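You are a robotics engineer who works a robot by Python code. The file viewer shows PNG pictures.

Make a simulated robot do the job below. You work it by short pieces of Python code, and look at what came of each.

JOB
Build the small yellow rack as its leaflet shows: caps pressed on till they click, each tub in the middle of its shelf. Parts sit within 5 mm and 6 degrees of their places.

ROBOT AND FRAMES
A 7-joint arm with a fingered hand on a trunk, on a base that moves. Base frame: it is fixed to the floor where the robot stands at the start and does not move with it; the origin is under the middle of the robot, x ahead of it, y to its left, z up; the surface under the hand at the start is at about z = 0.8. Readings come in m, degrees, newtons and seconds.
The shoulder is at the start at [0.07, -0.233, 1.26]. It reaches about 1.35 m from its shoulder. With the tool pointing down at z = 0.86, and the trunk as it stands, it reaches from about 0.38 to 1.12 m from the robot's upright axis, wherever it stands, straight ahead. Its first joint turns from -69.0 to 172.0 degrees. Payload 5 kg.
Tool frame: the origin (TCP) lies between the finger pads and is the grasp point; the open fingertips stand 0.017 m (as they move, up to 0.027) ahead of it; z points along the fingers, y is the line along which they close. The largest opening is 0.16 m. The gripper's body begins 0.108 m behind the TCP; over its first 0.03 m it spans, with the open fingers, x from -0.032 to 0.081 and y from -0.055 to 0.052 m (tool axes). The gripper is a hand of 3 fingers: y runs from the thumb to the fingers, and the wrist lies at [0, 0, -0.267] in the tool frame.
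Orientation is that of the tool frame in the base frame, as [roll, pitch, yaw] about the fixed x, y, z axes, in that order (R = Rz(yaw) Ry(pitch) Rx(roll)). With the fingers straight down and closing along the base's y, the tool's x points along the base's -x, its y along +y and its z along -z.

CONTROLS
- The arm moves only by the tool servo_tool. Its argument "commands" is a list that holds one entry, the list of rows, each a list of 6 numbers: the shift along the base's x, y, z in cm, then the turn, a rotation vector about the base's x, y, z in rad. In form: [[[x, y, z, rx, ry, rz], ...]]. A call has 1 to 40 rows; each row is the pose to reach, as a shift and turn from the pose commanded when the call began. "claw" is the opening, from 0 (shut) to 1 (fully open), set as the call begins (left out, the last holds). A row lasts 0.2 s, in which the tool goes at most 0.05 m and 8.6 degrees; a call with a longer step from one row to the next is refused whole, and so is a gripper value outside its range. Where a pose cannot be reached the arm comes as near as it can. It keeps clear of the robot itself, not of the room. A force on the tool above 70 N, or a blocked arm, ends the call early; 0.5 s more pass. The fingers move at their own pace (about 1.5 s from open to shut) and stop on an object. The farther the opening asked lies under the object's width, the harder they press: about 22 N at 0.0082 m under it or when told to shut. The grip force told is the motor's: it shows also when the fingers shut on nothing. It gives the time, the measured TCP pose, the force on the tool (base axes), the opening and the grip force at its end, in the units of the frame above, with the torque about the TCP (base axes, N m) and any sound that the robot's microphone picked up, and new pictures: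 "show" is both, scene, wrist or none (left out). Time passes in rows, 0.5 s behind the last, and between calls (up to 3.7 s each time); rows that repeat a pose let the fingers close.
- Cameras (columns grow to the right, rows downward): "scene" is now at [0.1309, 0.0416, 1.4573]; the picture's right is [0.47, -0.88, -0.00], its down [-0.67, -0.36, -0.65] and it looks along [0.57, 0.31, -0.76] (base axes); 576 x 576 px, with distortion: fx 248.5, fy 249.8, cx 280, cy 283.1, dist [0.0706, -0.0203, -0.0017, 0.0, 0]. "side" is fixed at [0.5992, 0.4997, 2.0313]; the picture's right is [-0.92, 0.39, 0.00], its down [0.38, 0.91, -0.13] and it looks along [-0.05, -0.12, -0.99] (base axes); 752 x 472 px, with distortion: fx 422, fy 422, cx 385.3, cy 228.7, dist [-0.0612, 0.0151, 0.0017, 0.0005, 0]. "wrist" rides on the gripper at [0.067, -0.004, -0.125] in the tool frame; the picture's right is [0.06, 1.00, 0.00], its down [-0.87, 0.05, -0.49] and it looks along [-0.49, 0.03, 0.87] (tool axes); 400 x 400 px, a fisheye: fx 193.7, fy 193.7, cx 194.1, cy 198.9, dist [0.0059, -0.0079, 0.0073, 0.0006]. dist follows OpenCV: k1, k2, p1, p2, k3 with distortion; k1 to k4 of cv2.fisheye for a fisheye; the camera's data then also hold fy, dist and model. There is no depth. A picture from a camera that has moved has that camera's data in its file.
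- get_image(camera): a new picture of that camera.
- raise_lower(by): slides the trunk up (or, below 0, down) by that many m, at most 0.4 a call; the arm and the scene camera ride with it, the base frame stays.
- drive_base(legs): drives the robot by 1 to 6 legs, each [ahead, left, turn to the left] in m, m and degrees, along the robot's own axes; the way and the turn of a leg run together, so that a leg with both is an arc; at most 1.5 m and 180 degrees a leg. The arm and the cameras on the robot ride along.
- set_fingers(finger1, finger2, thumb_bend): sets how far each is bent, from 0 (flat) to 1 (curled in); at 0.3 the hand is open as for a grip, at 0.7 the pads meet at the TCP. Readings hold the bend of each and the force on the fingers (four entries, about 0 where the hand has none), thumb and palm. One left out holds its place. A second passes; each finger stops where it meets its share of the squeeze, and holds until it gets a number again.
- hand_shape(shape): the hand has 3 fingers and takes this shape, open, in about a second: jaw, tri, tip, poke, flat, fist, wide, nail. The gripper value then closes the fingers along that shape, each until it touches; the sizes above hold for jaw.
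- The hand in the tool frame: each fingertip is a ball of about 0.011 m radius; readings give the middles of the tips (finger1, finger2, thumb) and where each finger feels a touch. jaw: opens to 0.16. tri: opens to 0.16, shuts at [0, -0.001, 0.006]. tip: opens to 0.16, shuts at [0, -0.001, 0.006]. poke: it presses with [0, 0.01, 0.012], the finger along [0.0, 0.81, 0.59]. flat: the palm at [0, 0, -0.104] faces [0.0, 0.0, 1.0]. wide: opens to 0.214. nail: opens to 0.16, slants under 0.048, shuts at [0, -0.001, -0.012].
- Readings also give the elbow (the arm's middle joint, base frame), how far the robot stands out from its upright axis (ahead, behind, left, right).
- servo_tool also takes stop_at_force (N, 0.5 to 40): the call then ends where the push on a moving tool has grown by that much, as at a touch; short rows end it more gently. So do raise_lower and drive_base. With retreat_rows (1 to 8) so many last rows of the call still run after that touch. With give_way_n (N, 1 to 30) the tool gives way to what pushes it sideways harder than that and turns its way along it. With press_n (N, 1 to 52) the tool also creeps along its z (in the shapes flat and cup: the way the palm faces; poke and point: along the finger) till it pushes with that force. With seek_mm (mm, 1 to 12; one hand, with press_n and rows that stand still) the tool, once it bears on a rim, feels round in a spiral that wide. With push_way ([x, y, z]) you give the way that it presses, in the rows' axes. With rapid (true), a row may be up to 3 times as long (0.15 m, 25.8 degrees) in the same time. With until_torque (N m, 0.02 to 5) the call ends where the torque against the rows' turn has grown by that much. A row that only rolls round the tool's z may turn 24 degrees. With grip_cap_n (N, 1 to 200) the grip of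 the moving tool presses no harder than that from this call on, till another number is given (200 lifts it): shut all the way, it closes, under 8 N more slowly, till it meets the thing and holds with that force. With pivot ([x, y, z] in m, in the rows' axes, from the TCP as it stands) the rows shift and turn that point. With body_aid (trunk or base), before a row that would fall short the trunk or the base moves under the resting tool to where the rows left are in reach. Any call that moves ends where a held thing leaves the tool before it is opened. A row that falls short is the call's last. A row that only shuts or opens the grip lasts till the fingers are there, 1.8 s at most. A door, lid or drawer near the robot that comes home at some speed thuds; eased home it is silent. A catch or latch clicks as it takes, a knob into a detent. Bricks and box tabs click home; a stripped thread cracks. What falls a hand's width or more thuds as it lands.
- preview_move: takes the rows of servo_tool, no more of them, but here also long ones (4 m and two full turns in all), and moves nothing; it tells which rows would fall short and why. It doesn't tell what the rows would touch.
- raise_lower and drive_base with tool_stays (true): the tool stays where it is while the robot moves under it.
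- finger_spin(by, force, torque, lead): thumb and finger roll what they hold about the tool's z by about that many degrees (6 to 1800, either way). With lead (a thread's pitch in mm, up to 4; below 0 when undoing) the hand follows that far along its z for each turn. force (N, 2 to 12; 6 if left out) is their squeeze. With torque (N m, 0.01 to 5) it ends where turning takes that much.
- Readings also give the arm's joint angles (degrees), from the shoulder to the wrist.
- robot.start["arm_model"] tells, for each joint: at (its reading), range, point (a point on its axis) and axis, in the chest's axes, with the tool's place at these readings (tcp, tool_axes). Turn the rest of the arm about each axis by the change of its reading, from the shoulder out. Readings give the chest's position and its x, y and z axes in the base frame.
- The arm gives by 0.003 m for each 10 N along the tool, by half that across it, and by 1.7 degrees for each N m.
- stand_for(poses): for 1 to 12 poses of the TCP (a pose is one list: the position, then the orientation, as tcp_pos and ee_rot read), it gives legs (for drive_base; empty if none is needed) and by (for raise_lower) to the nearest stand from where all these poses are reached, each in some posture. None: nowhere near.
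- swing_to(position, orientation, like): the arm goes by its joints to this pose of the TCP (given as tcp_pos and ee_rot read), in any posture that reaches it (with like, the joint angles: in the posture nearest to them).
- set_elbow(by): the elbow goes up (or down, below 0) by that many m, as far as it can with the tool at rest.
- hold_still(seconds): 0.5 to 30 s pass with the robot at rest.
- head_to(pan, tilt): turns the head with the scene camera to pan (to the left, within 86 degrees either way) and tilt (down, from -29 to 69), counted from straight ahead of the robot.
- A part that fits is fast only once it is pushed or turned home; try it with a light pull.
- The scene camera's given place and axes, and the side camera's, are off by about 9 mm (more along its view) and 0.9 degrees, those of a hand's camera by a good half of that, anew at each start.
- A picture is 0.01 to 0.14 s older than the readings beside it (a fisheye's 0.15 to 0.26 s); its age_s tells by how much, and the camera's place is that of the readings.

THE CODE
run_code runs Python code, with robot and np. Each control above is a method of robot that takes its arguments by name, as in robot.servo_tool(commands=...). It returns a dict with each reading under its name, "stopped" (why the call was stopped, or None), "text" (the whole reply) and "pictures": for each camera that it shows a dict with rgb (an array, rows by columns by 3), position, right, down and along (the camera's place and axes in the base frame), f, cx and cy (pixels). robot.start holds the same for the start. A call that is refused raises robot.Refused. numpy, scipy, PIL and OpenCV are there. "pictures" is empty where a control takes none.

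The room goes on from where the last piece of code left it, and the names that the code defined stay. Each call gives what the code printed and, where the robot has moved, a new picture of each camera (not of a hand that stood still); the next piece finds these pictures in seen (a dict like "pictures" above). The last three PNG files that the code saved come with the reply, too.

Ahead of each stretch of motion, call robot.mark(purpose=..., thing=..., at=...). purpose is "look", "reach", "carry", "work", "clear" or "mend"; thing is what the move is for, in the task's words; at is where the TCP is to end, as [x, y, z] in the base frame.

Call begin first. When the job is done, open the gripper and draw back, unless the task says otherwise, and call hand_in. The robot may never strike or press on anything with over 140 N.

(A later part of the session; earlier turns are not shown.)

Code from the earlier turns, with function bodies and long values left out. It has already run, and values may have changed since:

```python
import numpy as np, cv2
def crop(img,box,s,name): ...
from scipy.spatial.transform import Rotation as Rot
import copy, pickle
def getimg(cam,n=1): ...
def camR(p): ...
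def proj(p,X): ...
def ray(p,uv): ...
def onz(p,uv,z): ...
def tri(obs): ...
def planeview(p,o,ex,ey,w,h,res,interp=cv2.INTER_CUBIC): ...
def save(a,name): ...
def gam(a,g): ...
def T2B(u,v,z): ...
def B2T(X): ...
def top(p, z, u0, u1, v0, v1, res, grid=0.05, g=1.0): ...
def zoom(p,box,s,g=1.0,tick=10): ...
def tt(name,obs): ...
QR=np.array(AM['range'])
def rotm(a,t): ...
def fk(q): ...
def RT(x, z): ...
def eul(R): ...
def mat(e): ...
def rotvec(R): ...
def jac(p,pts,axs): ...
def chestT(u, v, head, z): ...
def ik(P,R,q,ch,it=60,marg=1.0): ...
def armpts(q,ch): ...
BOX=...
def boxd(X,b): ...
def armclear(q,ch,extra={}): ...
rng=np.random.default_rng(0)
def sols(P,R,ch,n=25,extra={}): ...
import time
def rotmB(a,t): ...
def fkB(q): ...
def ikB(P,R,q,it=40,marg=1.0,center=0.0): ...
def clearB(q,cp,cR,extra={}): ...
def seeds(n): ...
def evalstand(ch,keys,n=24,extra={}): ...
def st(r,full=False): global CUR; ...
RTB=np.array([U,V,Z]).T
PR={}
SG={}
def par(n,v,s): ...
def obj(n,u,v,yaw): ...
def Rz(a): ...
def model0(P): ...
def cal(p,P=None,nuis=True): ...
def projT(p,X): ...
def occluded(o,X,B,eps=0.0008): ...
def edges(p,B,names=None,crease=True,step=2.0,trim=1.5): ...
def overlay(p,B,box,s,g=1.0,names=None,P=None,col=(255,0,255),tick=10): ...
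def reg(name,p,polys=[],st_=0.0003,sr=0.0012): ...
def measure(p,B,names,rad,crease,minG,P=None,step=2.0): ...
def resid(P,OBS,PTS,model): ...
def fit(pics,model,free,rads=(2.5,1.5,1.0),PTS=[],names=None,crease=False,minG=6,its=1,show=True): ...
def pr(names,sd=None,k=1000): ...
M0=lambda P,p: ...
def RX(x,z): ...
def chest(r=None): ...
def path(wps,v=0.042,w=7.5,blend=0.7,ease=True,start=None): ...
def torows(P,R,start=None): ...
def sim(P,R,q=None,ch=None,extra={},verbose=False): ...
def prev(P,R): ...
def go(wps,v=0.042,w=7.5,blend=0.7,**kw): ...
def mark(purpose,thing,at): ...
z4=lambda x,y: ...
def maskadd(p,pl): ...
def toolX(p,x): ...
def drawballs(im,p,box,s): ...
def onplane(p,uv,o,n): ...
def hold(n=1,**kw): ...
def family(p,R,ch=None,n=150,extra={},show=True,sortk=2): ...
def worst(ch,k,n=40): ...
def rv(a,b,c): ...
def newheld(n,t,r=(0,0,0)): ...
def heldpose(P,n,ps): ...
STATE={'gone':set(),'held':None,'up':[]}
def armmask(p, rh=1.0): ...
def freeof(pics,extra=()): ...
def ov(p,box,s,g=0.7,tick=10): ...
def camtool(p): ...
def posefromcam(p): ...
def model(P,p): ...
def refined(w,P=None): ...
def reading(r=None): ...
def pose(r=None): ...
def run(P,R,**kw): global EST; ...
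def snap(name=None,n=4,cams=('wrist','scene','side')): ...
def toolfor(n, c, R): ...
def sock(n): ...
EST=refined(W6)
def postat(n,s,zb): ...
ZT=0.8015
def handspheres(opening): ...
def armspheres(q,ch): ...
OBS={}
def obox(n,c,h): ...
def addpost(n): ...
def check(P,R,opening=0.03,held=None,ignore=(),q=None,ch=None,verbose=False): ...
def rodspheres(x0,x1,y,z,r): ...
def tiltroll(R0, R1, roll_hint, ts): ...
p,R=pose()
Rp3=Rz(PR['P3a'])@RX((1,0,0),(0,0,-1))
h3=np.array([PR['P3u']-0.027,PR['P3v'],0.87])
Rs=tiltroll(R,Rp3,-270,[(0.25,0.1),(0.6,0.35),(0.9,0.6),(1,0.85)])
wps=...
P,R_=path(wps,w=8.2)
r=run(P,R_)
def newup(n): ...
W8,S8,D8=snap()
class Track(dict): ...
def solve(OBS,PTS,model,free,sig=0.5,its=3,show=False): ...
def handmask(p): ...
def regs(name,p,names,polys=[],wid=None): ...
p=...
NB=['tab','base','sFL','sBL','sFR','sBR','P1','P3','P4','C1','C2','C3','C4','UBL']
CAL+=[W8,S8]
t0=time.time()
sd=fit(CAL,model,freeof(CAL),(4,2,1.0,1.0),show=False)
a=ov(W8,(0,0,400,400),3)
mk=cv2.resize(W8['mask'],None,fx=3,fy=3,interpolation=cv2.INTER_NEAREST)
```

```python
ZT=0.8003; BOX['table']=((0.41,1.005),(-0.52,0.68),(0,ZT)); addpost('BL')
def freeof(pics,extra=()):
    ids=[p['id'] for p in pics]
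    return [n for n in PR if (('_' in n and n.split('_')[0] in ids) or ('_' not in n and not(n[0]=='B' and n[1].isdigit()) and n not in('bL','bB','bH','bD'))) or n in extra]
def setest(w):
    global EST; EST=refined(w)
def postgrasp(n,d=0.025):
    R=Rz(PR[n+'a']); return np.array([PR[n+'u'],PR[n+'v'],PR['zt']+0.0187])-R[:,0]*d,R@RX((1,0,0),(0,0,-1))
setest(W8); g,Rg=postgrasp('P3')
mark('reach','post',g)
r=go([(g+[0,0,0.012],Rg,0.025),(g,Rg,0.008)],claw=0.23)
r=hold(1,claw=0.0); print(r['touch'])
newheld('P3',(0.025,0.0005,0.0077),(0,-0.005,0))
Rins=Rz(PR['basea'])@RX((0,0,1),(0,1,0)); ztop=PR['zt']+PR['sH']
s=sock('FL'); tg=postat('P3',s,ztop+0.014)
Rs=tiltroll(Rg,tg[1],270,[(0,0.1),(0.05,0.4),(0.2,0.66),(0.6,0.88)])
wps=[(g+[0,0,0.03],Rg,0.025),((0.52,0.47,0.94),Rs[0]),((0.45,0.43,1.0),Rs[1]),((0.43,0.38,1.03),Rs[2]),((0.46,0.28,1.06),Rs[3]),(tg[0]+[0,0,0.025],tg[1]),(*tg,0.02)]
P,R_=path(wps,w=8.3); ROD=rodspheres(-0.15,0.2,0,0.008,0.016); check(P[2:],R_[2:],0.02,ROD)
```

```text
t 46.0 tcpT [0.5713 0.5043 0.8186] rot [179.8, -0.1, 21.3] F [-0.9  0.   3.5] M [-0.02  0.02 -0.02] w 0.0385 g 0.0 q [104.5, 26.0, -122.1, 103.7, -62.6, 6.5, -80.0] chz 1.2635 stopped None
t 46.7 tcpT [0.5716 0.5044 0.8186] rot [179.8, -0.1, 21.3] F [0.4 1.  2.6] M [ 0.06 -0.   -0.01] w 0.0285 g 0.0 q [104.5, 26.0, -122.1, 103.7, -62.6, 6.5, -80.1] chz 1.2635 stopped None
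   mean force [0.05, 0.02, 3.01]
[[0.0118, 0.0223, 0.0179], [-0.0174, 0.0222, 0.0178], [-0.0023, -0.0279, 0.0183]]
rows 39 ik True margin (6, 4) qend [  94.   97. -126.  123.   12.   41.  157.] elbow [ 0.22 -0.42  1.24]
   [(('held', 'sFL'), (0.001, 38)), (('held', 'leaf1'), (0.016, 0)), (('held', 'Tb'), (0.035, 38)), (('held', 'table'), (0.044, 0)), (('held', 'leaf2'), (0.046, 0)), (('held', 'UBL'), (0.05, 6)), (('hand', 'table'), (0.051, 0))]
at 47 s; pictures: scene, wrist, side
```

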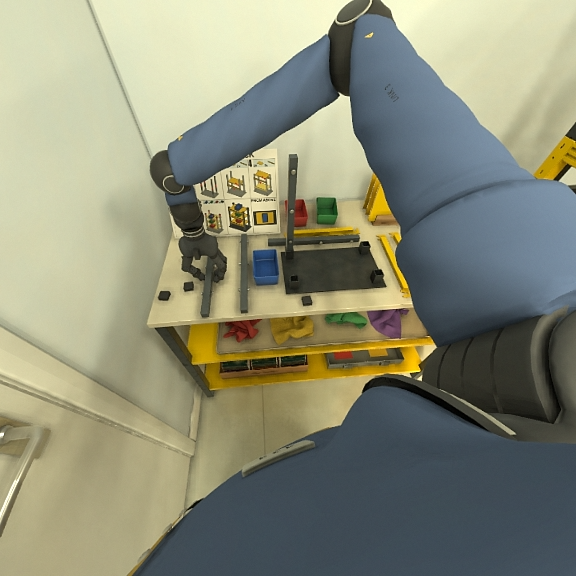

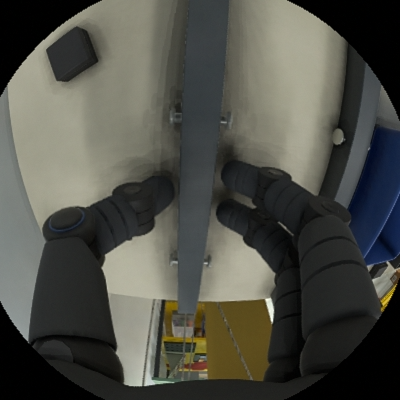

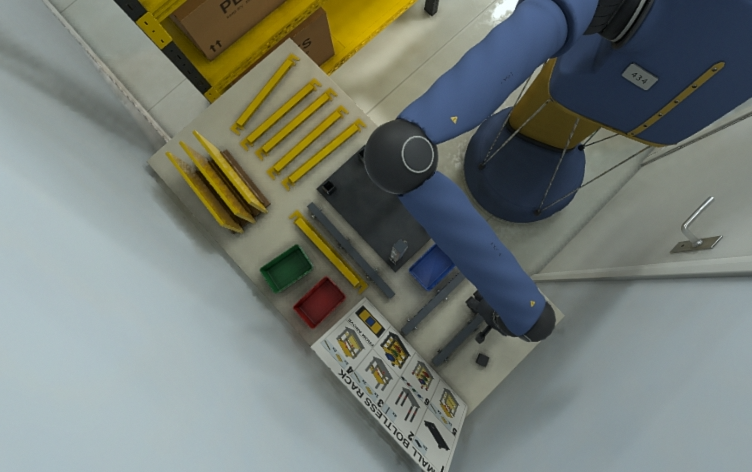

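```python
p,R=pose()
r=run(np.array([p+[0,0.0005,0.0022]]*4),np.array([R]*4),claw=0.0); print(r.get('touch'),r['finger forces'])
```

```text
t 47.8 tcpT [0.5708 0.5066 0.8193] rot [179.8, -0.1, 21.3] F [ 0.1  0.2 -2. ] M [ 0.03 -0.03  0.02] w 0.0162 g 22.4 q [104.6, 25.9, -122.0, 103.6, -62.7, 6.6, -80.1] chz 1.2634 stopped None
   mean force [0.04, -0.18, -1.05]
[[0.0151, 0.0099, 0.0059], [-0.0153, 0.0099, 0.0061], [-0.0003, -0.0113, 0.0053]] [10.9, 10.8, 0.1, 0.0, 21.7, 0.0]
at 48 s; pictures: scene, wrist, side
```

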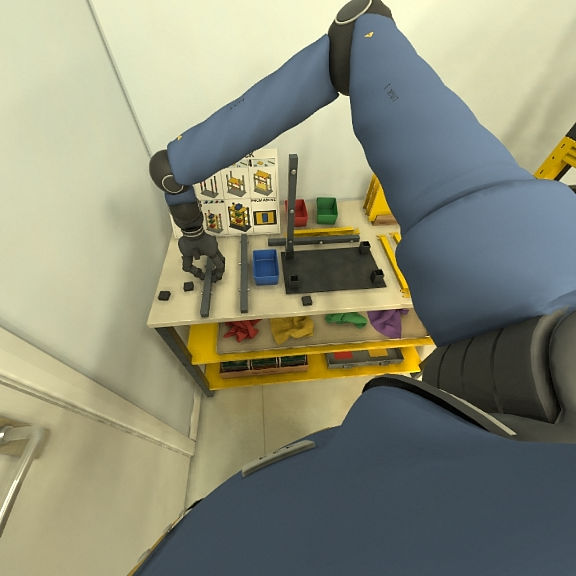

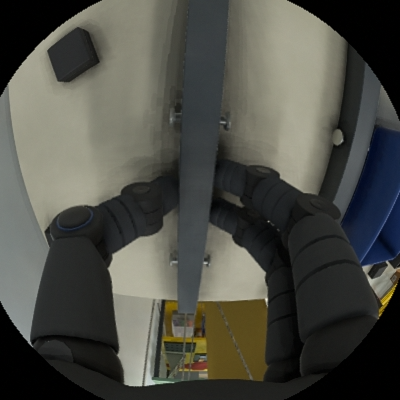

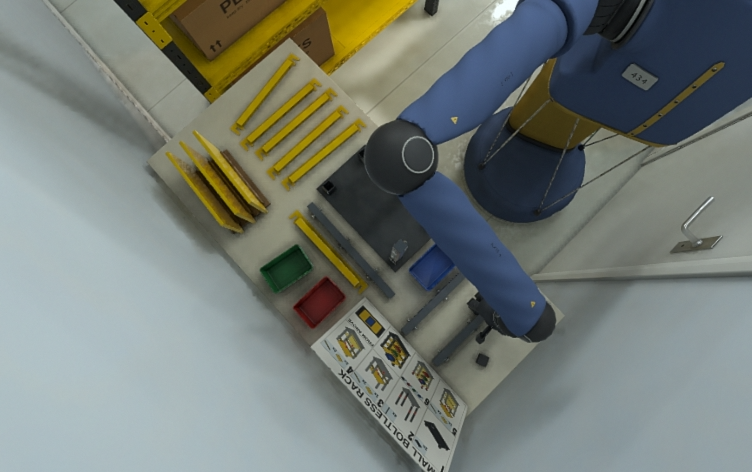

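```python
STATE['gone'].add('P3'); STATE['held']='P3'; newheld('P3',(0.024,0.0,0.0088),(0,-0.01,0))
tg=postat('P3',s,ztop+0.016); EST=(reading()[0],EST[1])
wps=[(g+[-0.003,0,0.03],Rg,0.025),((0.51,0.47,0.94),Rs[0]),((0.44,0.43,1.0),Rs[1]),((0.42,0.38,1.03),Rs[2]),((0.46,0.28,1.06),Rs[3]),(tg[0]+[0,0,0.025],tg[1]),(*tg,0.02)]
P,R_=path(wps,w=8.45); check(P[2:],R_[2:],0.02,ROD); pv=prev(P[-40:],R_[-40:]) if len(P)<=40 else None
mark('carry','post',tg[0]-[0,0,0.055])
if len(P)<=40: r=run(P,R_)
```

```text
rows 38 ik True margin (5, 4) qend [  94.   97. -126.  123.   12.   41.  157.] elbow [ 0.22 -0.42  1.24]
   [(('held', 'sFL'), (0.004, 37)), (('held', 'leaf1'), (0.021, 0)), (('held', 'Tb'), (0.036, 37)), (('held', 'table'), (0.045, 0)), (('held', 'leaf2'), (0.051, 0)), (('hand', 'table'), (0.052, 0)), (('held', 'UBL'), (0.053, 6))]
would fall short: row 24, 25, 26, 27, 28, 29, 30, 31, 32, 33, 34, 35, 36, 37, 38, 39, 40 (row 24: joint 3, 4, 7 at its end (1 is at the shoulder); short by 0.003 m and 69.0 degrees; another posture of the arm reaches the last pose; with body_aid the robot looks for a place from which the rows are in reach)
t 56.2 tcpT [0.5117 0.211  1.0184] rot [12.2, -89.3, -81.0] F [ 0.2 -0.8 -2.3] M [-0.01  0.   -0.03] w 0.0165 g 22.1 q [94.2, 97.1, -125.5, 123.6, 11.7, 40.9, 157.0] chz 1.261 stopped None
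at 56 s; pictures: scene, wrist, side
```

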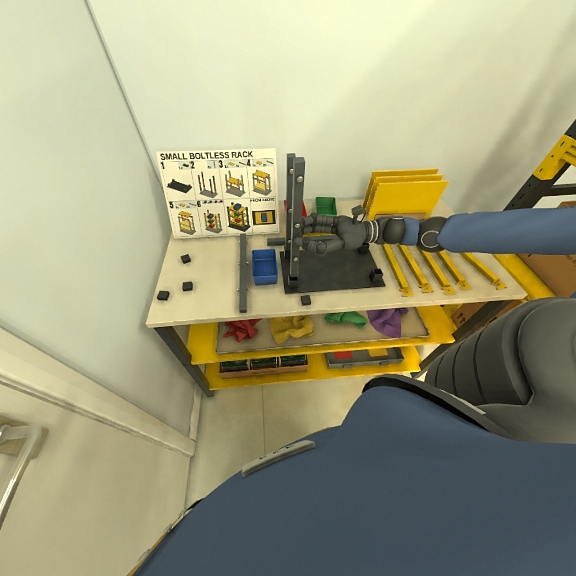

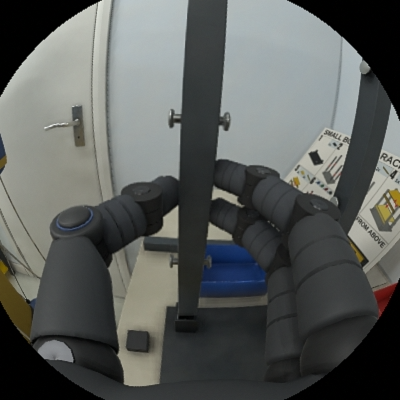

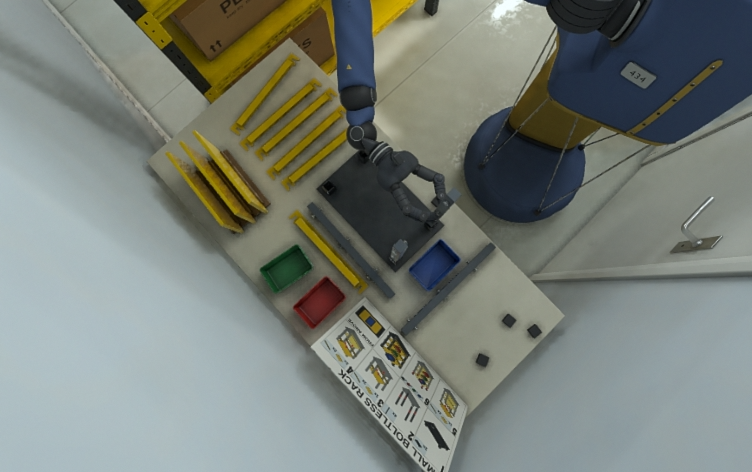

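```python
def torows(P,R,start=None,unwrap=False):
    p0,R0=pose() if start is None else start; out=[]; last=np.zeros(3)
    for p,r in zip(P,R):
        w=RTB@rotvec(r@R0.T); a=np.linalg.norm(w)
        if unwrap and a>1e-6:
            w2=w*(a-2*np.pi)/a
            if np.linalg.norm(w2-last)<np.linalg.norm(w-last): w=w2
        last=w; out.append([float(x) for x in np.r_[RTB@(p-p0)*100,w]])
    return out
def prev(P,R):
    r=robot.preview_move(commands=[torows(P,R,unwrap=True)]); t=r['text'].split('\nfingertips')[0]; print(t); return t.startswith('every')
CNT=[20]
def look(wn,sn=None,dn=None,polys={}):
    CNT[0]+=1; k=CNT[0]; W,S,D=snap()
    regs(f'W{k}',W,wn,polys.get('w',[])); out=[W]
    regs(f'S{k}',S,sn or [],[[(430,380),(490,290),(576,280),(576,576),(430,576)]]+polys.get('s',[]),wid=f'W{k}'); regs(f'D{k}',D,dn or [],polys.get('d',[]),wid=f'W{k}')
    return W,S,D
def nuis(pics): return [f"{p['id']}_{i}" for p in pics if p['cam']!='side' for i in range(6)]
def hp(n): return [f'{n}h{i}' for i in range(6)]
def upp(ns): return [n+k for n in ns for k in('tu','tv','du','dv','dz')]
def postreport(n,W,sk):
    ps=refined(W); c,R=heldpose(PR,n,ps); b=c-R[:,0]*PR['pL']/2
    print('tool',ps[0],'rd',W['rd'][0],'est',EST[0]); print('foot-socket',(b[:2]-sock(sk))*1000,'above',(b[2]-PR['zt']-PR['sH'])*1000,'axis',R[:,0],'yaw',R[1,1])
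ALL=['base','sFL','sBL','sFR','sBR','P1','P4','C1','C2','C3','C4','UBL','UFL','UBR','UFR','H']
W,S,D=look(ALL,ALL+['tab'],ALL+['tab'])
sd=fit([W,S,D],model,nuis([W,S])+hp('P3')+upp(['BL']),(4,3,2,1.0,1.0),show=False); pr(nuis([W,S])+hp('P3')+upp(['BL']),sd); postreport('P3',W,'FL')
save(np.hstack([ov(W,(120,250,240,360),8,0.6),ov(S,(275,240,315,295),16)]),'a.png'); save(ov(W,(100,0,400,360),3),'b.png')
```

```text
W21_0=-1.3±0.4  W21_1=-1.3±0.5  W21_2=0.1±0.4  W21_3=0.8±1.2  W21_4=-0.2±1.3  W21_5=1.4±1.2  S21_0=-0.0±0.4  S21_1=0.0±0.4  S21_2=0.1±0.4  S21_3=-0.2±0.5  S21_4=0.1±0.5  S21_5=0.4±0.7  P3h0=23.2±0.9  P3h1=-1.2±0.2  P3h2=7.8±0.4  P3h3=46.1±21.8  P3h4=-20.7±2.3  P3h5=-5.4±1.0  BLtu=1.3±2.2  BLtv=-5.3±2.9  BLdu=-0.3±0.6  BLdv=-0.5±0.5  BLdz=0.2±0.9
tool [0.5116 0.2116 1.0183] rd [0.5117 0.211  1.0184] est [0.5109 0.2109 1.0175]
foot-socket [ 0.8186 -1.8068] above 16.074220199071156 axis [-0.0073  0.0084  0.9999] yaw 0.05333709224263663
at 56 s; pictures: a.png, b.png
```

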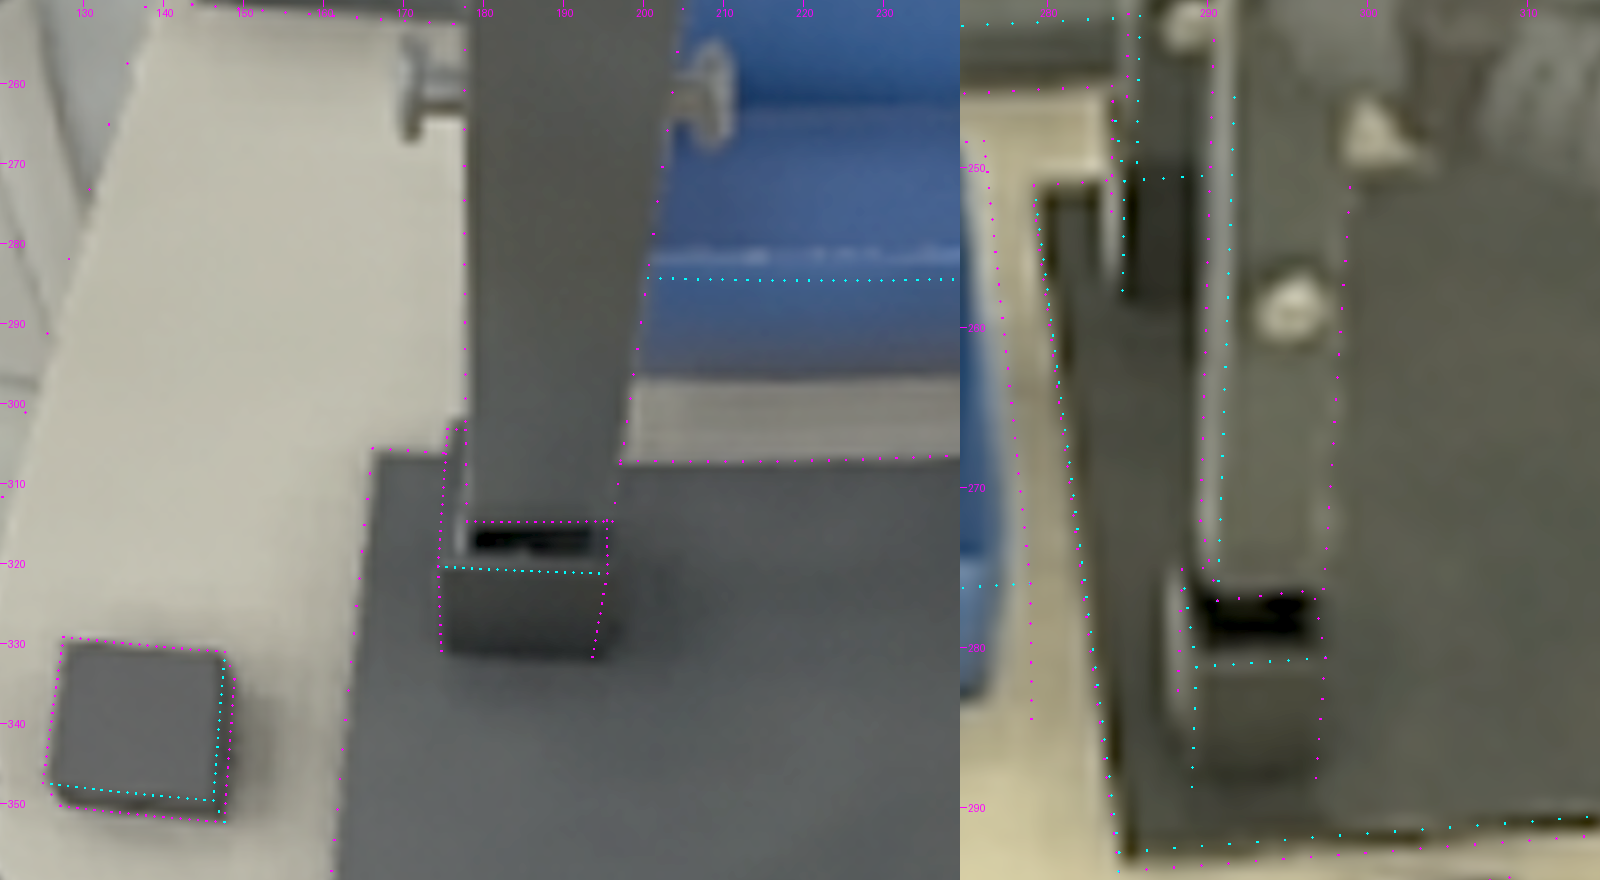

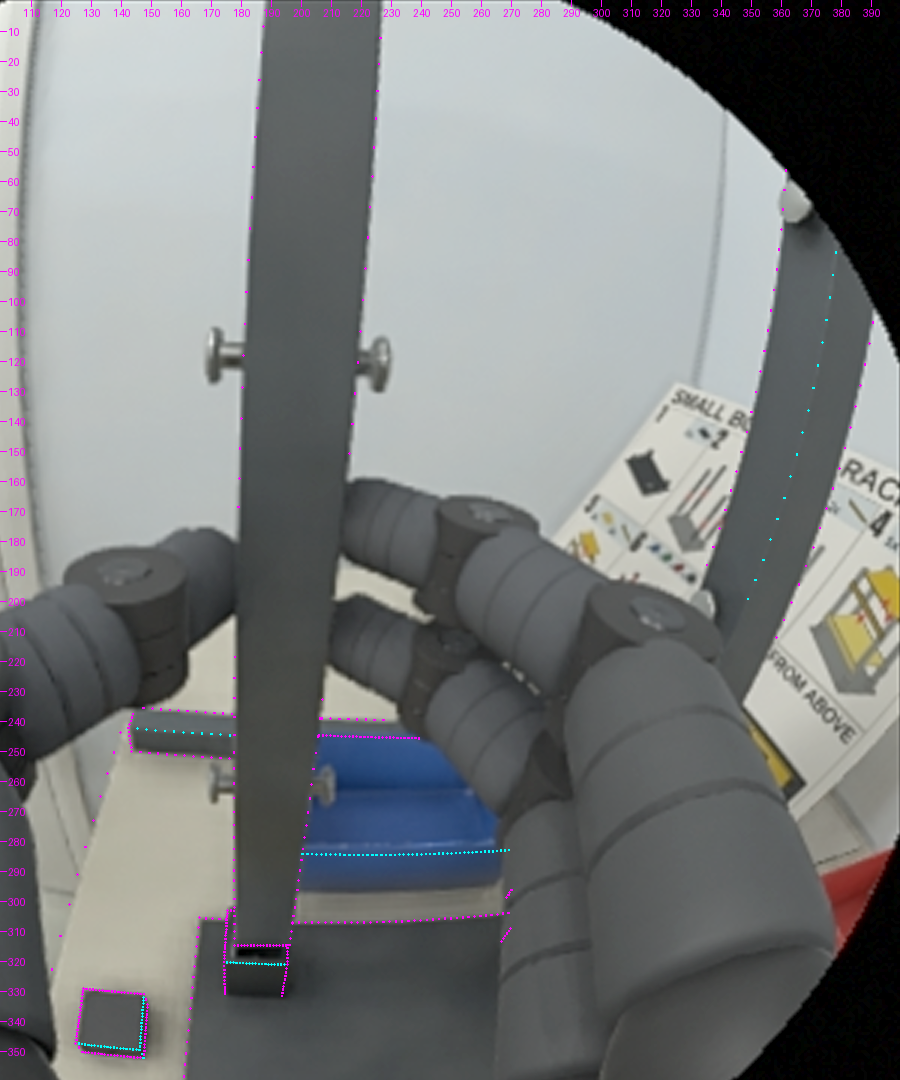

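```python
def insertpost(n,sk,W):
    setest(W); s=sock(sk)
    a=postat(n,s,ztop+0.006); b=postat(n,s,ztop-0.046)
    mark('carry','post',b[0]+[0,0,0.006])
    P,R=path([(*a,0.006),(*b,0.005)],blend=0)
    r=run(P,R,stop_at_force=6); c,Rh=heldpose(PR,n,reading()); print('foot z',(c-Rh[:,0]*PR['pL']/2)[2]); return r
PR['P3h3']=0.015
r=insertpost('P3','FL',W)
```

```text
t 59.4 tcpT [0.5127 0.2123 0.9652] rot [-17.6, -88.8, -51.8] F [ 0.5 -0.5  0.9] M [-0.04 -0.01 -0.01] w 0.0166 g 22.2 q [87.7, 92.9, -128.2, 120.5, 20.2, 41.0, 155.3] chz 1.2625 stopped stopped in row 13: the force on the tool changed by as much as was asked; the commanded pose now lies on the row's line, as far along as the tool got
foot z 0.8090909893175471
at 59 s; pictures: scene, wrist, side
```

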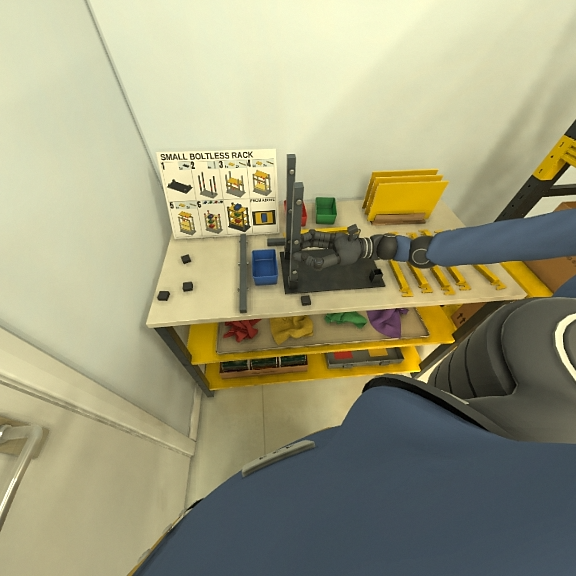

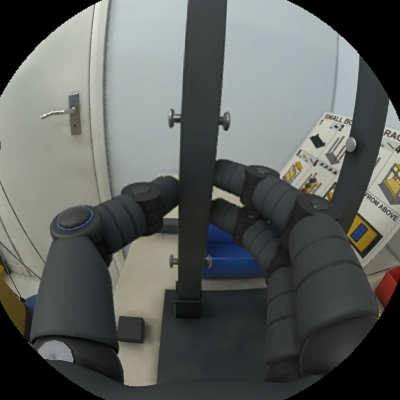

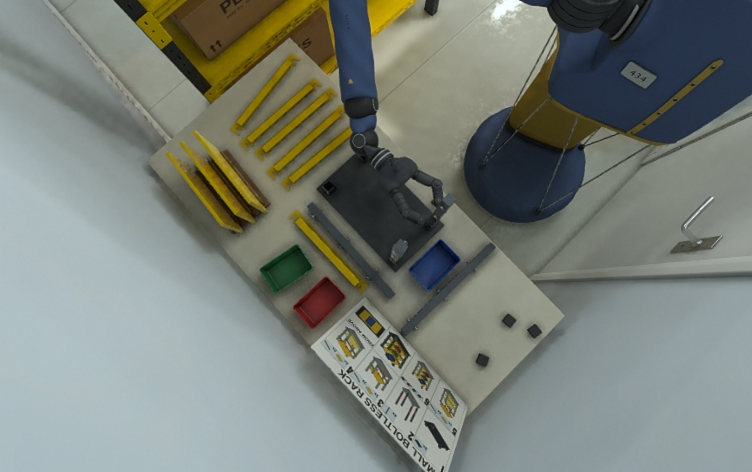

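```python
def postgrasp(n,d=0.025):
    R=Rz(PR[n+'a']); return np.array([PR[n+'u'],PR[n+'v'],PR['zt']+0.0205])-R[:,0]*d,R@RX((1,0,0),(0,0,-1))
addpost('FL'); obox('B6',(0.783,0.069,0.81),(0.012,0.13,0.01))
p,R=pose(); g,Rg=postgrasp('P4'); h=g+[-0.002,0,0.05]
Rs=tiltroll(R,Rg,-180,[(0.35,0.3),(0.8,0.75)])
wps=[(p+[0,-0.055,0.005],R),((0.56,0.06,0.99),Rs[0]),((0.68,0.07,0.94),Rs[1]),(h,Rg)]
P,R_=path(wps,w=8.2); check(P[1:],R_[1:],0.04); ok=prev(P,R_)
if ok:
    mark('clear','post',p+[0,-0.055,0.005]); r=hold(1,claw=0.26)
    mark('reach','post',h); r=run(P,R_)
    STATE['held']=None; STATE['up'].append('FL'); newup('FL')
```

```text
rows 27 ik True margin (3, 5) qend [  99.   61. -107.   98.  -81.    3.  -28.] elbow [ 0.48 -0.2   1.3 ]
   [(('hand', 'UFL'), (0.02, 0)), (('hand', 'B6'), (0.037, 26)), (('hand', 'UBL'), (0.04, 26)), (('arm', 'UBL'), (0.044, 26)), (('hand', 'sBL'), (0.049, 26)), (('hand', 'table'), (0.054, 26))]
every row is in reach
t 60.6 tcpT [0.5127 0.2122 0.9652] rot [-18.2, -88.7, -51.4] F [-0.2 -0.2  1.2] M [ 0.    0.01 -0.01] w 0.0398 g 0.1 q [87.7, 92.9, -128.2, 120.5, 20.2, 41.0, 155.3] chz 1.2626 stopped None
   mean force [-0.01, 0.05, 0.21]
t 67.2 tcpT [0.7275 0.1389 0.8722] rot [179.8, -0.2, -69.8] F [ 0.3 -0.4 -0.4] M [0.02 0.02 0.  ] w 0.0402 g 0.0 q [108.7, 60.0, -120.4, 99.3, -75.0, 6.6, -26.8] chz 1.2622 stopped None
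at 67 s; pictures: scene, wrist, side
```

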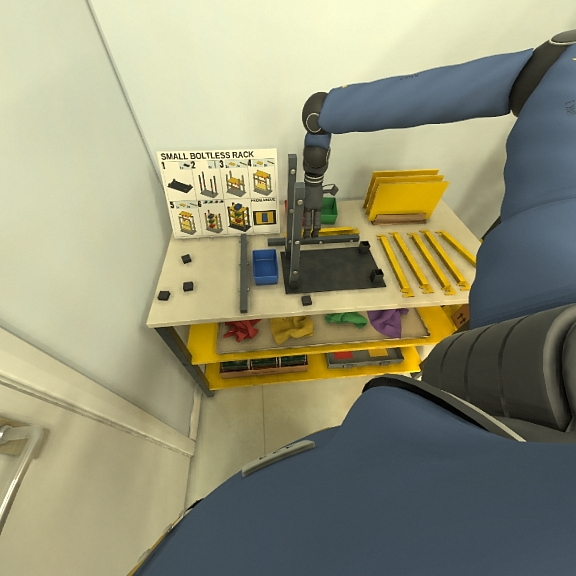

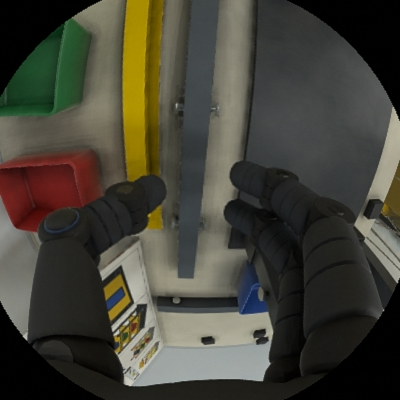

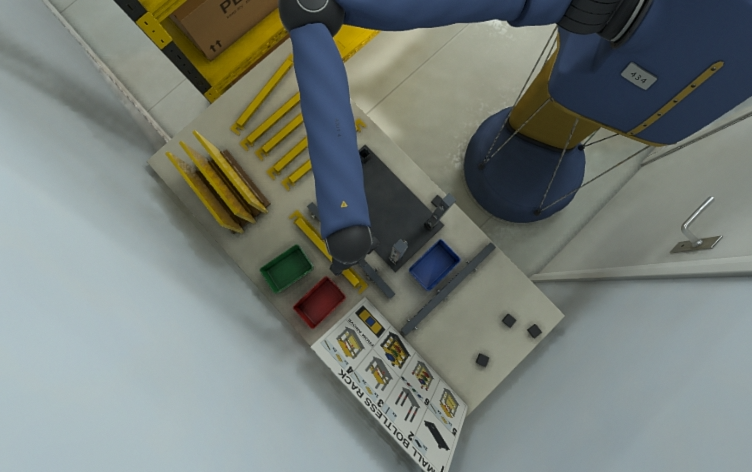

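```python
W,S,D=look(['P4','base','P1','C1'],ALL+['tab'],ALL+['tab']); W22,S22,D22=W,S,D
sd=fit([W,S,D],model,nuis([W,S])+upp(['BL','FL']),(3,2,1.0,1.0),show=False); pr(nuis([W,S])+upp(['BL','FL']),sd)
print(refined(W)[0],reading()[0],EST[0])
save(drawballs(ov(W,(60,0,300,330),4),W,(60,0,300,330),4),'a.png')
```

```text
W22_0=0.5±0.2  W22_1=0.6±0.4  W22_2=2.0±0.5  W22_3=-0.6±1.0  W22_4=0.8±1.1  W22_5=-2.9±0.9  S22_0=0.0±0.4  S22_1=0.0±0.4  S22_2=0.0±0.4  S22_3=-0.1±0.5  S22_4=0.1±0.5  S22_5=0.4±0.6  BLtu=2.0±2.7  BLtv=-14.0±4.3  BLdu=-0.2±0.7  BLdv=-0.7±0.6  BLdz=0.1±1.0  FLtu=0.3±2.6  FLtv=12.6±10.1  FLdu=0.2±0.7  FLdv=0.4±0.5  FLdz=0.0±1.0
[0.7285 0.1428 0.8694] [0.7275 0.1389 0.8722] [0.7287 0.1405 0.8709]
at 67 s; pictures: a.png
```

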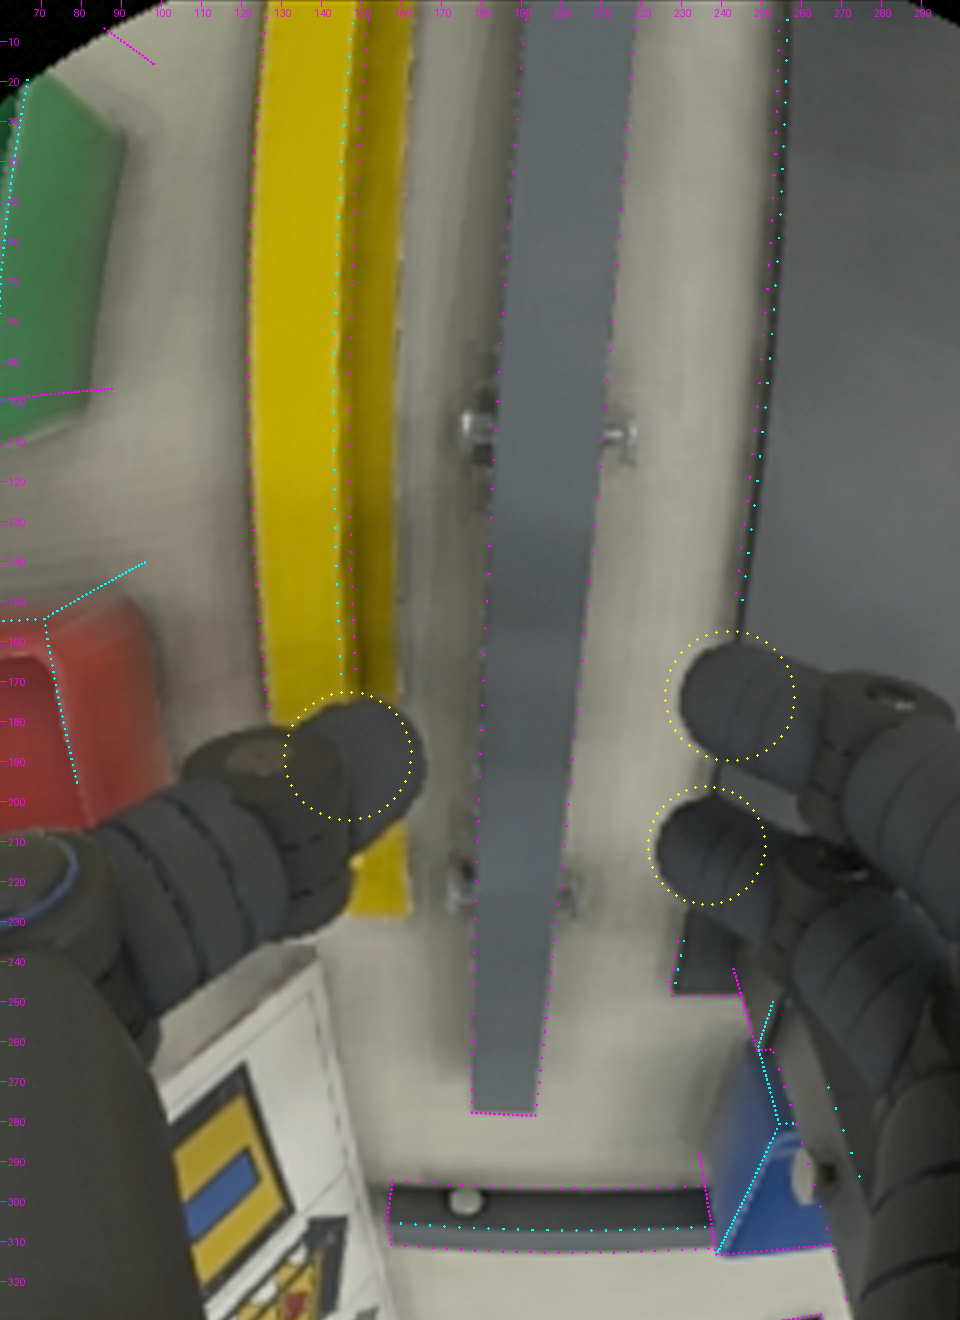

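```python
def blendest(W,k=0.5):
    global EST; p,R=refined(W); EST=(EST[0]*(1-k)+p*k,rv(*(k*rotvec(R@EST[1].T)))@EST[1])
def close(n=3):
    r=hold(n,claw=0.0)
    if r['grip_force']<15: r=hold(3,claw=0.0)
    print('  touch',r.get('touch'),r['finger forces']); return r
blendest(W); g,Rg=postgrasp('P4'); g=g+[-0.0012,0,0]
mark('reach','post',g)
r=go([(g+[0,0,0.012],Rg,0.025),(g,Rg,0.008)],claw=0.2)
r=close(1)
STATE['gone'].add('P4'); STATE['held']='P4'; newheld('P4',(0.025,0.0,0.009),(0,-0.015,0))
s=sock('BR'); tg=postat('P4',s,ztop+0.016)
Rs=tiltroll(Rg,tg[1],180,[(0.0,0.0),(0.15,0.2),(0.6,0.7)])
wps=[(g+[0,0,0.04],Rg,0.025),((0.73,0.04,0.95),Rs[0]),((0.70,-0.06,1.04),Rs[1]),((0.66,-0.09,1.08),Rs[2]),(tg[0]+[0,0,0.025],tg[1]),(*tg,0.02)]
P,R_=path(wps,w=8.2); check(P[2:],R_[2:],0.02,ROD); ok=prev(P,R_)
```

```text
t 68.8 tcpT [0.7293 0.1385 0.8207] rot [179.8, 0.0, -69.8] F [-0.2  0.2  0.6] M [ 0.02 -0.03  0.01] w 0.032 g 0.0 q [104.2, 59.7, -120.3, 97.9, -71.4, 4.4, -27.4] chz 1.2621 stopped None
t 70.3 tcpT [0.7294 0.1385 0.8205] rot [179.7, 0.0, -69.8] F [ 0.2 -0.3  0. ] M [ 0.02 -0.02  0.  ] w 0.0185 g 22.2 q [104.2, 59.7, -120.3, 97.9, -71.3, 4.4, -27.3] chz 1.2621 stopped None
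   mean force [0.09, 0.12, 0.08]
  touch [[0.0142, 0.0103, 0.0061], [-0.0149, 0.0105, 0.0056], [0.0003, -0.0111, 0.0039]] [10.3, 9.2, 0.0, 0.1, 19.9, 0.0]
rows 31 ik False margin (3, 3) qend [ 116.  103. -135.   90.   -2.   76.  158.] elbow [ 0.18 -0.43  1.19]
   [(('held', 'sBR'), (0.003, 30)), (('held', 'stand'), (0.015, 20)), (('hand', 'B6'), (0.038, 0)), (('held', 'B6'), (0.042, 0)), (('held', 'leaf1'), (0.043, 0)), (('held', 'UBL'), (0.044, 0)), (('held', 'table'), (0.045, 0))]
would fall short: row 11, 12, 13, 14, 15, 16, 17, 18, 19, 20, 21, 22, 23, 24, 25, 26, 27, 28 (row 11: joint 3, 5 at its end (1 is at the shoulder); short by 0.007 m and 2.0 degrees; another posture of the arm reaches the last pose; with body_aid the robot looks for a place from which the rows are in reach)
at 70 s; pictures: scene, wrist, side
```

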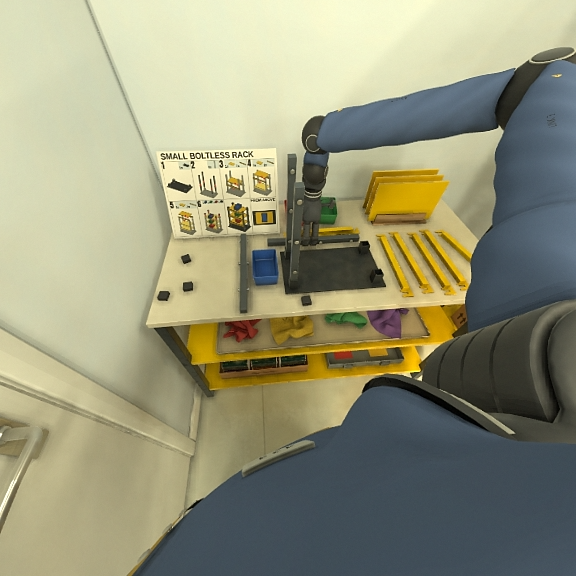

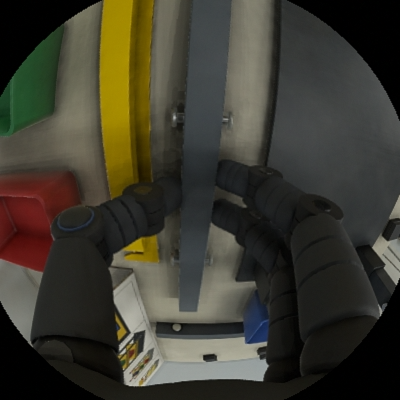

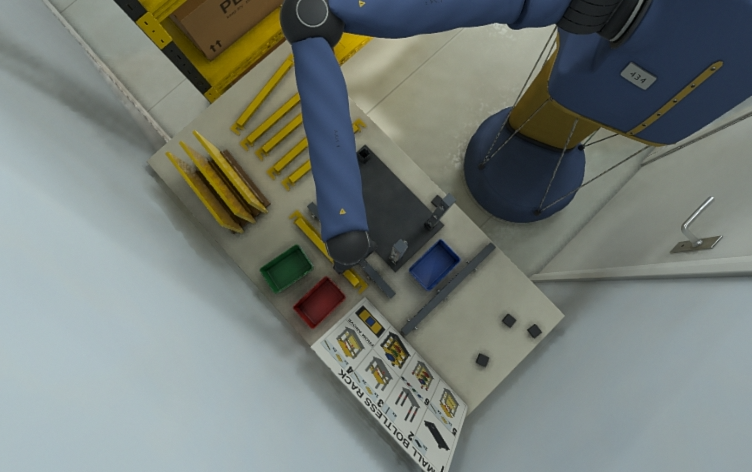

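```python
def simB(P,R,q0,ch,marg=5.0,it=3):
    # P: n,m,3 table coords ; min-norm following
    cp,cR=ch; n,m=P.shape[:2]; q=np.tile(q0,(n,1)); Qs=[];E=[]
    Pc=(P@RTB.T-cp)@cR; Rc=cR.T@RTB@R; lo=QR[:,0]+marg;hi=QR[:,1]-marg
    lo=np.minimum(lo,q0);hi=np.maximum(hi,q0); PT=[]
    for j in range(m):
        for k in range(it):
            p,Rq,pts,axs=fkB(q); D=Rc[:,j]@Rq.transpose(0,2,1); w=0.5*np.stack([D[:,2,1]-D[:,1,2],D[:,0,2]-D[:,2,0],D[:,1,0]-D[:,0,1]],1)
            e=np.concatenate([Pc[:,j]-p,0.3*w],1); nn=np.linalg.norm(e,axis=1)
            if k==it-1: break
            J=np.concatenate([np.cross(axs,p[:,None]-pts),0.3*axs],2).transpose(0,2,1); ee=e*np.minimum(1,0.2/np.maximum(nn,1e-9))[:,None]; free=np.ones(q.shape,bool)
            for _ in range(2):
                Jf=J*free[:,None]; dq=np.degrees(np.einsum('nji,nj->ni',Jf,np.linalg.solve(Jf@Jf.transpose(0,2,1)+1e-4*np.eye(6),ee[...,None])[...,0]))
                free&=~(((q+dq<lo)&(q<=lo+1e-6))|((q+dq>hi)&(q>=hi-1e-6)))
            q=np.clip(q+dq,lo,hi)
        Qs.append(q);E.append(nn);PT.append(B2T(pts@cR.T+cp))
    return np.stack(Qs,1),np.stack(E,1),np.stack(PT,1)
def optpath(A,Bp,roll,q0=None,opening=0.03,held=None,ignore=(),want=0.04,iters=22,n=70,m=22,ch=None,init=None,jm=14,sp=0.06,sr=0.25,qgoal=None):
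    q0=np.array(CUR['joint angles']) if q0 is None else q0; ch=chest() if ch is None else ch
    ts=np.linspace(0,1,m+1); R0=np.array(tiltroll(A[1],Bp[1],roll,ts)); P0=A[0]+(Bp[0]-A[0])*ts[:,None]
    from math import comb
    Bz=np.stack([comb(4,k)*ts**k*(1-ts)**(4-k) for k in (1,2,3)],1)*1.6
    HS=handspheres(opening); HS=np.vstack([HS[:36:2],HS[36:]]); 
    if held is not None: HS=np.vstack([HS,held])
    AB=np.array([v for k,v in {**BOX,**OBS}.items() if k not in ignore],np.float32); lo=AB[:,:,0];hi=AB[:,:,1]; cc=B2T(ch[0])
    def mk(x):
        x=x.reshape(-1,3,6); d=np.einsum('tk,nkj->ntj',Bz,x); return P0+d[...,:3],Rot.from_rotvec(d[...,3:].reshape(-1,3)).as_matrix().reshape(len(x),m+1,3,3)@R0
    def dist(P,R,PT):
        S=[P[:,:,None]+np.einsum('nmij,kj->nmki',R,HS[:,:3])]; rr=[HS[:,3]]
        for a,b,ra,rb,k in ((1,3,0.09,0.075,5),(3,4,0.07,0.045,9),(4,5,0.047,0.044,2)):
            t=np.linspace(0.1,1,k); S.append(PT[:,:,None,a]+(PT[:,:,None,b]-PT[:,:,None,a])*t[:,None]); rr.append(ra+(rb-ra)*t)
        S=np.concatenate(S,2).astype(np.float32); rr=np.concatenate(rr).astype(np.float32); D=[]
        for l,h in zip(lo,hi):
            d=np.maximum(l-S,S-h); e=np.maximum(d,0); D.append((np.sqrt((e*e).sum(-1))+np.minimum(d.max(-1),0)-rr).min(-1))
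        ds=np.hypot(S[...,0]-cc[0],S[...,1]-cc[1])-rr-0.2; ds[:,:,len(HS):len(HS)+4]=1; D.append(ds.min(-1))
        return np.stack(D,-1)
    def cost(x):
        P,R=mk(x); Q,E,PT=simB(P,R,q0,ch); D=dist(P,R,PT)
        lim=np.minimum(want,np.minimum(D[:,:1]+0.012*np.arange(m+1)[:,None],D[:,-1:]+0.012*np.arange(m+1)[::-1,None]))
        lim=np.where((np.arange(m+1)[:,None]>0)&(np.arange(m+1)[:,None]<m),np.maximum(lim,0.004),0.0)
        c=(np.maximum(lim-D,0)**2).sum((1,2))*3000+np.maximum(lim-D,0).max((1,2))*60
        dp=np.linalg.norm(np.diff(P,axis=1),axis=2)/0.042; tr=np.einsum('nmij,nmij->nm',R[:,1:],R[:,:-1]); da=np.degrees(np.arccos(np.clip((tr-1)/2,-1,1)))/8.2
        c+=0.05*np.sqrt(dp**2+da**2).sum(1)+0.03*dp.sum(1)+0.002*np.linalg.norm(np.diff(Q,axis=1),axis=2).sum(1)
        c+=np.maximum(E-0.002,0).sum(1)*60; mg=np.minimum(Q-QR[:,0],QR[:,1]-Q); c+=(np.maximum(jm-mg,0)**2).sum((1,2))*0.0008+(np.maximum(jm-mg[:,-1],0)**2).sum(1)*0.004
        if qgoal is not None: c+=np.abs(Q[:,-1]-qgoal).sum(1)*0.01
        return c
    mu=np.zeros(18) if init is None else np.array(init,float).ravel(); sg=np.tile([sp]*3+[sr]*3,3); best=(cost(mu[None])[0],mu)
    for it in range(iters):
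        X=mu+sg*rng.standard_normal((n,18)); X[0]=best[1]; X[1]=mu; c=cost(X); o=np.argsort(c)[:n//6]
        if c[o[0]]<best[0]: best=(c[o[0]],X[o[0]])
        w=np.log(len(o)+0.5)-np.log(np.arange(1,len(o)+1)); w/=w.sum(); sg=0.65*sg+0.35*np.sqrt(w@(X[o]-mu)**2); mu=w@X[o]
    P,R=mk(best[1]); print('opt cost %.2f'%best[0]); return [(p,r) for p,r in zip(P[0,1:],R[0,1:])]
def qafter(wps,q=None):
    P,R=path(wps); Q,E,PT=simB(P[None],R[None],np.array(CUR['joint angles']) if q is None else q,chest(),it=5); return Q[0,-1]
ROD=rodspheres(-0.15,0.2,0,0.008,0.016)[::2]
pre=[(g+[0,0,0.04],Rg,0.025)]; t0=time.time()
mid=optpath(pre[-1][:2],(tg[0]+[0,0,0.025],tg[1]),180,qafter(pre),0.02,ROD); print(time.time()-t0)
P,R_=path(pre+mid+[(*tg,0.02)],w=8.2); check(P[2:],R_[2:],0.02,ROD,verbose=True); ok=prev(P,R_)
```

```text
opt cost 2.05
5.521657228469849
0 [0.732 0.133 0.875] [ 108.   62. -119.   99.  -74.    6.  -27.] True (0.037, 'held', 'leaf1') [ 0.48 -0.21  1.33]
1 [0.738 0.117 0.911] [ 111.   66. -117.  100.  -74.    8.  -26.] True (0.041, 'held', 'sBR') [ 0.45 -0.25  1.33]
2 [0.741 0.101 0.944] [ 113.   71. -115.  101.  -73.   11.  -23.] True (0.041, 'held', 'sBR') [ 0.42 -0.28  1.33]
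3 [0.742 0.087 0.969] [ 114.   75. -113.  101.  -72.   14.  -20.] True (0.039, 'held', 'sBR') [ 0.4  -0.31  1.32]
4 [0.739 0.076 0.985] [ 114.   78. -112.  100.  -71.   17.  -15.] True (0.041, 'held', 'sBR') [ 0.38 -0.33  1.31]
5 [0.736 0.068 0.995] [ 115.   80. -111.  100.  -70.   20.   -9.] True (0.043, 'held', 'sBR') [ 0.36 -0.34  1.3 ]
6 [0.731 0.061 1.001] [ 114.   82. -110.  100.  -69.   22.   -3.] True (0.053, 'held', 'sBR') [ 0.35 -0.35  1.29]
7 [0.726 0.056 1.003] [ 114.   83. -110.  100.  -68.   25.    3.] True (0.07, 'held', 'sBR') [ 0.34 -0.36  1.29]
8 [0.721 0.051 1.004] [ 113.   85. -110.   99.  -67.   28.   10.] True (0.067, 'held', 'sFR') [ 0.33 -0.37  1.28]
9 [0.716 0.047 1.004] [ 113.   86. -110.   99.  -66.   30.   16.] True (0.075, 'held', 'sFR') [ 0.32 -0.37  1.28]
10 [0.711 0.043 1.005] [ 112.   87. -110.   98.  -65.   33.   23.] True (0.093, 'held', 'sFR') [ 0.31 -0.38  1.27]
11 [0.707 0.039 1.005] [ 112.   88. -110.   98.  -64.   36.   30.] True (0.113, 'hand', 'stand') [ 0.3  -0.38  1.27]
12 [0.704 0.034 1.007] [ 111.   88. -110.   97.  -63.   39.   36.] True (0.114, 'hand', 'stand') [ 0.3  -0.38  1.26]
13 [0.702 0.029 1.01 ] [ 111.   89. -110.   96.  -62.   42.   43.] True (0.115, 'hand', 'stand') [ 0.29 -0.39  1.26]
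14 [0.699 0.023 1.013] [ 111.   90. -110.   94.  -61.   45.   49.] True (0.112, 'hand', 'stand') [ 0.29 -0.39  1.26]
15 [0.697 0.016 1.018] [ 110.   90. -111.   93.  -60.   49.   56.] True (0.101, 'held', 'tubs') [ 0.29 -0.39  1.26]
16 [0.696 0.009 1.023] [ 110.   90. -111.   92.  -59.   53.   63.] True (0.089, 'held', 'tubs') [ 0.28 -0.39  1.26]
17 [0.694 0.001 1.028] [ 109.   91. -112.   91.  -58.   56.   69.] True (0.078, 'held', 'tubs') [ 0.28 -0.4   1.25]
18 [ 0.691 -0.007  1.033] [ 109.   92. -112.   90.  -56.   60.   77.] True (0.072, 'held', 'tubs') [ 0.27 -0.4   1.25]
19 [ 0.688 -0.016  1.038] [ 109.   93. -113.   89.  -54.   64.   85.] True (0.071, 'held', 'tubs') [ 0.26 -0.4   1.25]
20 [ 0.685 -0.025  1.042] [ 109.   94. -115.   88.  -50.   67.   94.] True (0.076, 'held', 'tubs') [ 0.25 -0.41  1.24]
21 [ 0.68  -0.034  1.044] [ 110.   95. -117.   88.  -44.   70.  104.] True (0.078, 'held', 'B6') [ 0.24 -0.41  1.24]
22 [ 0.674 -0.043  1.046] [ 112.   97. -121.   89.  -37.   73.  116.] True (0.063, 'held', 'sBR') [ 0.22 -0.42  1.23]
23 [ 0.668 -0.053  1.045] [ 117.  100. -126.   89.  -30.   74.  128.] True (0.043, 'held', 'sBR') [ 0.21 -0.42  1.21]
24 [ 0.66  -0.062  1.043] [ 122.  103. -132.   90.  -26.   75.  138.] True (0.03, 'held', 'sBR') [ 0.19 -0.43  1.18]
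25 [ 0.655 -0.068  1.034] [ 126.  105. -136.   90.  -25.   75.  143.] True (0.02, 'held', 'sBR') [ 0.17 -0.43  1.17]
26 [ 0.654 -0.068  1.02 ] [ 128.  105. -138.   90.  -24.   75.  144.] True (0.006, 'held', 'sBR') [ 0.17 -0.43  1.16]
27 [ 0.654 -0.069  1.016] [ 128.  105. -139.   90.  -23.   75.  144.] True (0.003, 'held', 'sBR') [ 0.17 -0.43  1.16]
rows 28 ik True margin (8, 3) qend [ 128.  105. -139.   90.  -23.   75.  144.] elbow [ 0.17 -0.43  1.16]
   [(('held', 'sBR'), (0.003, 27)), (('held', 'leaf1'), (0.037, 0)), (('hand', 'B6'), (0.043, 0)), (('held', 'table'), (0.043, 0)), (('held', 'B6'), (0.045, 0)), (('hand', 'UBL'), (0.048, 0)), (('held', 'UBL'), (0.05, 0))]
every row is in reach
at 70 s; pictures: scene, wrist, side
```

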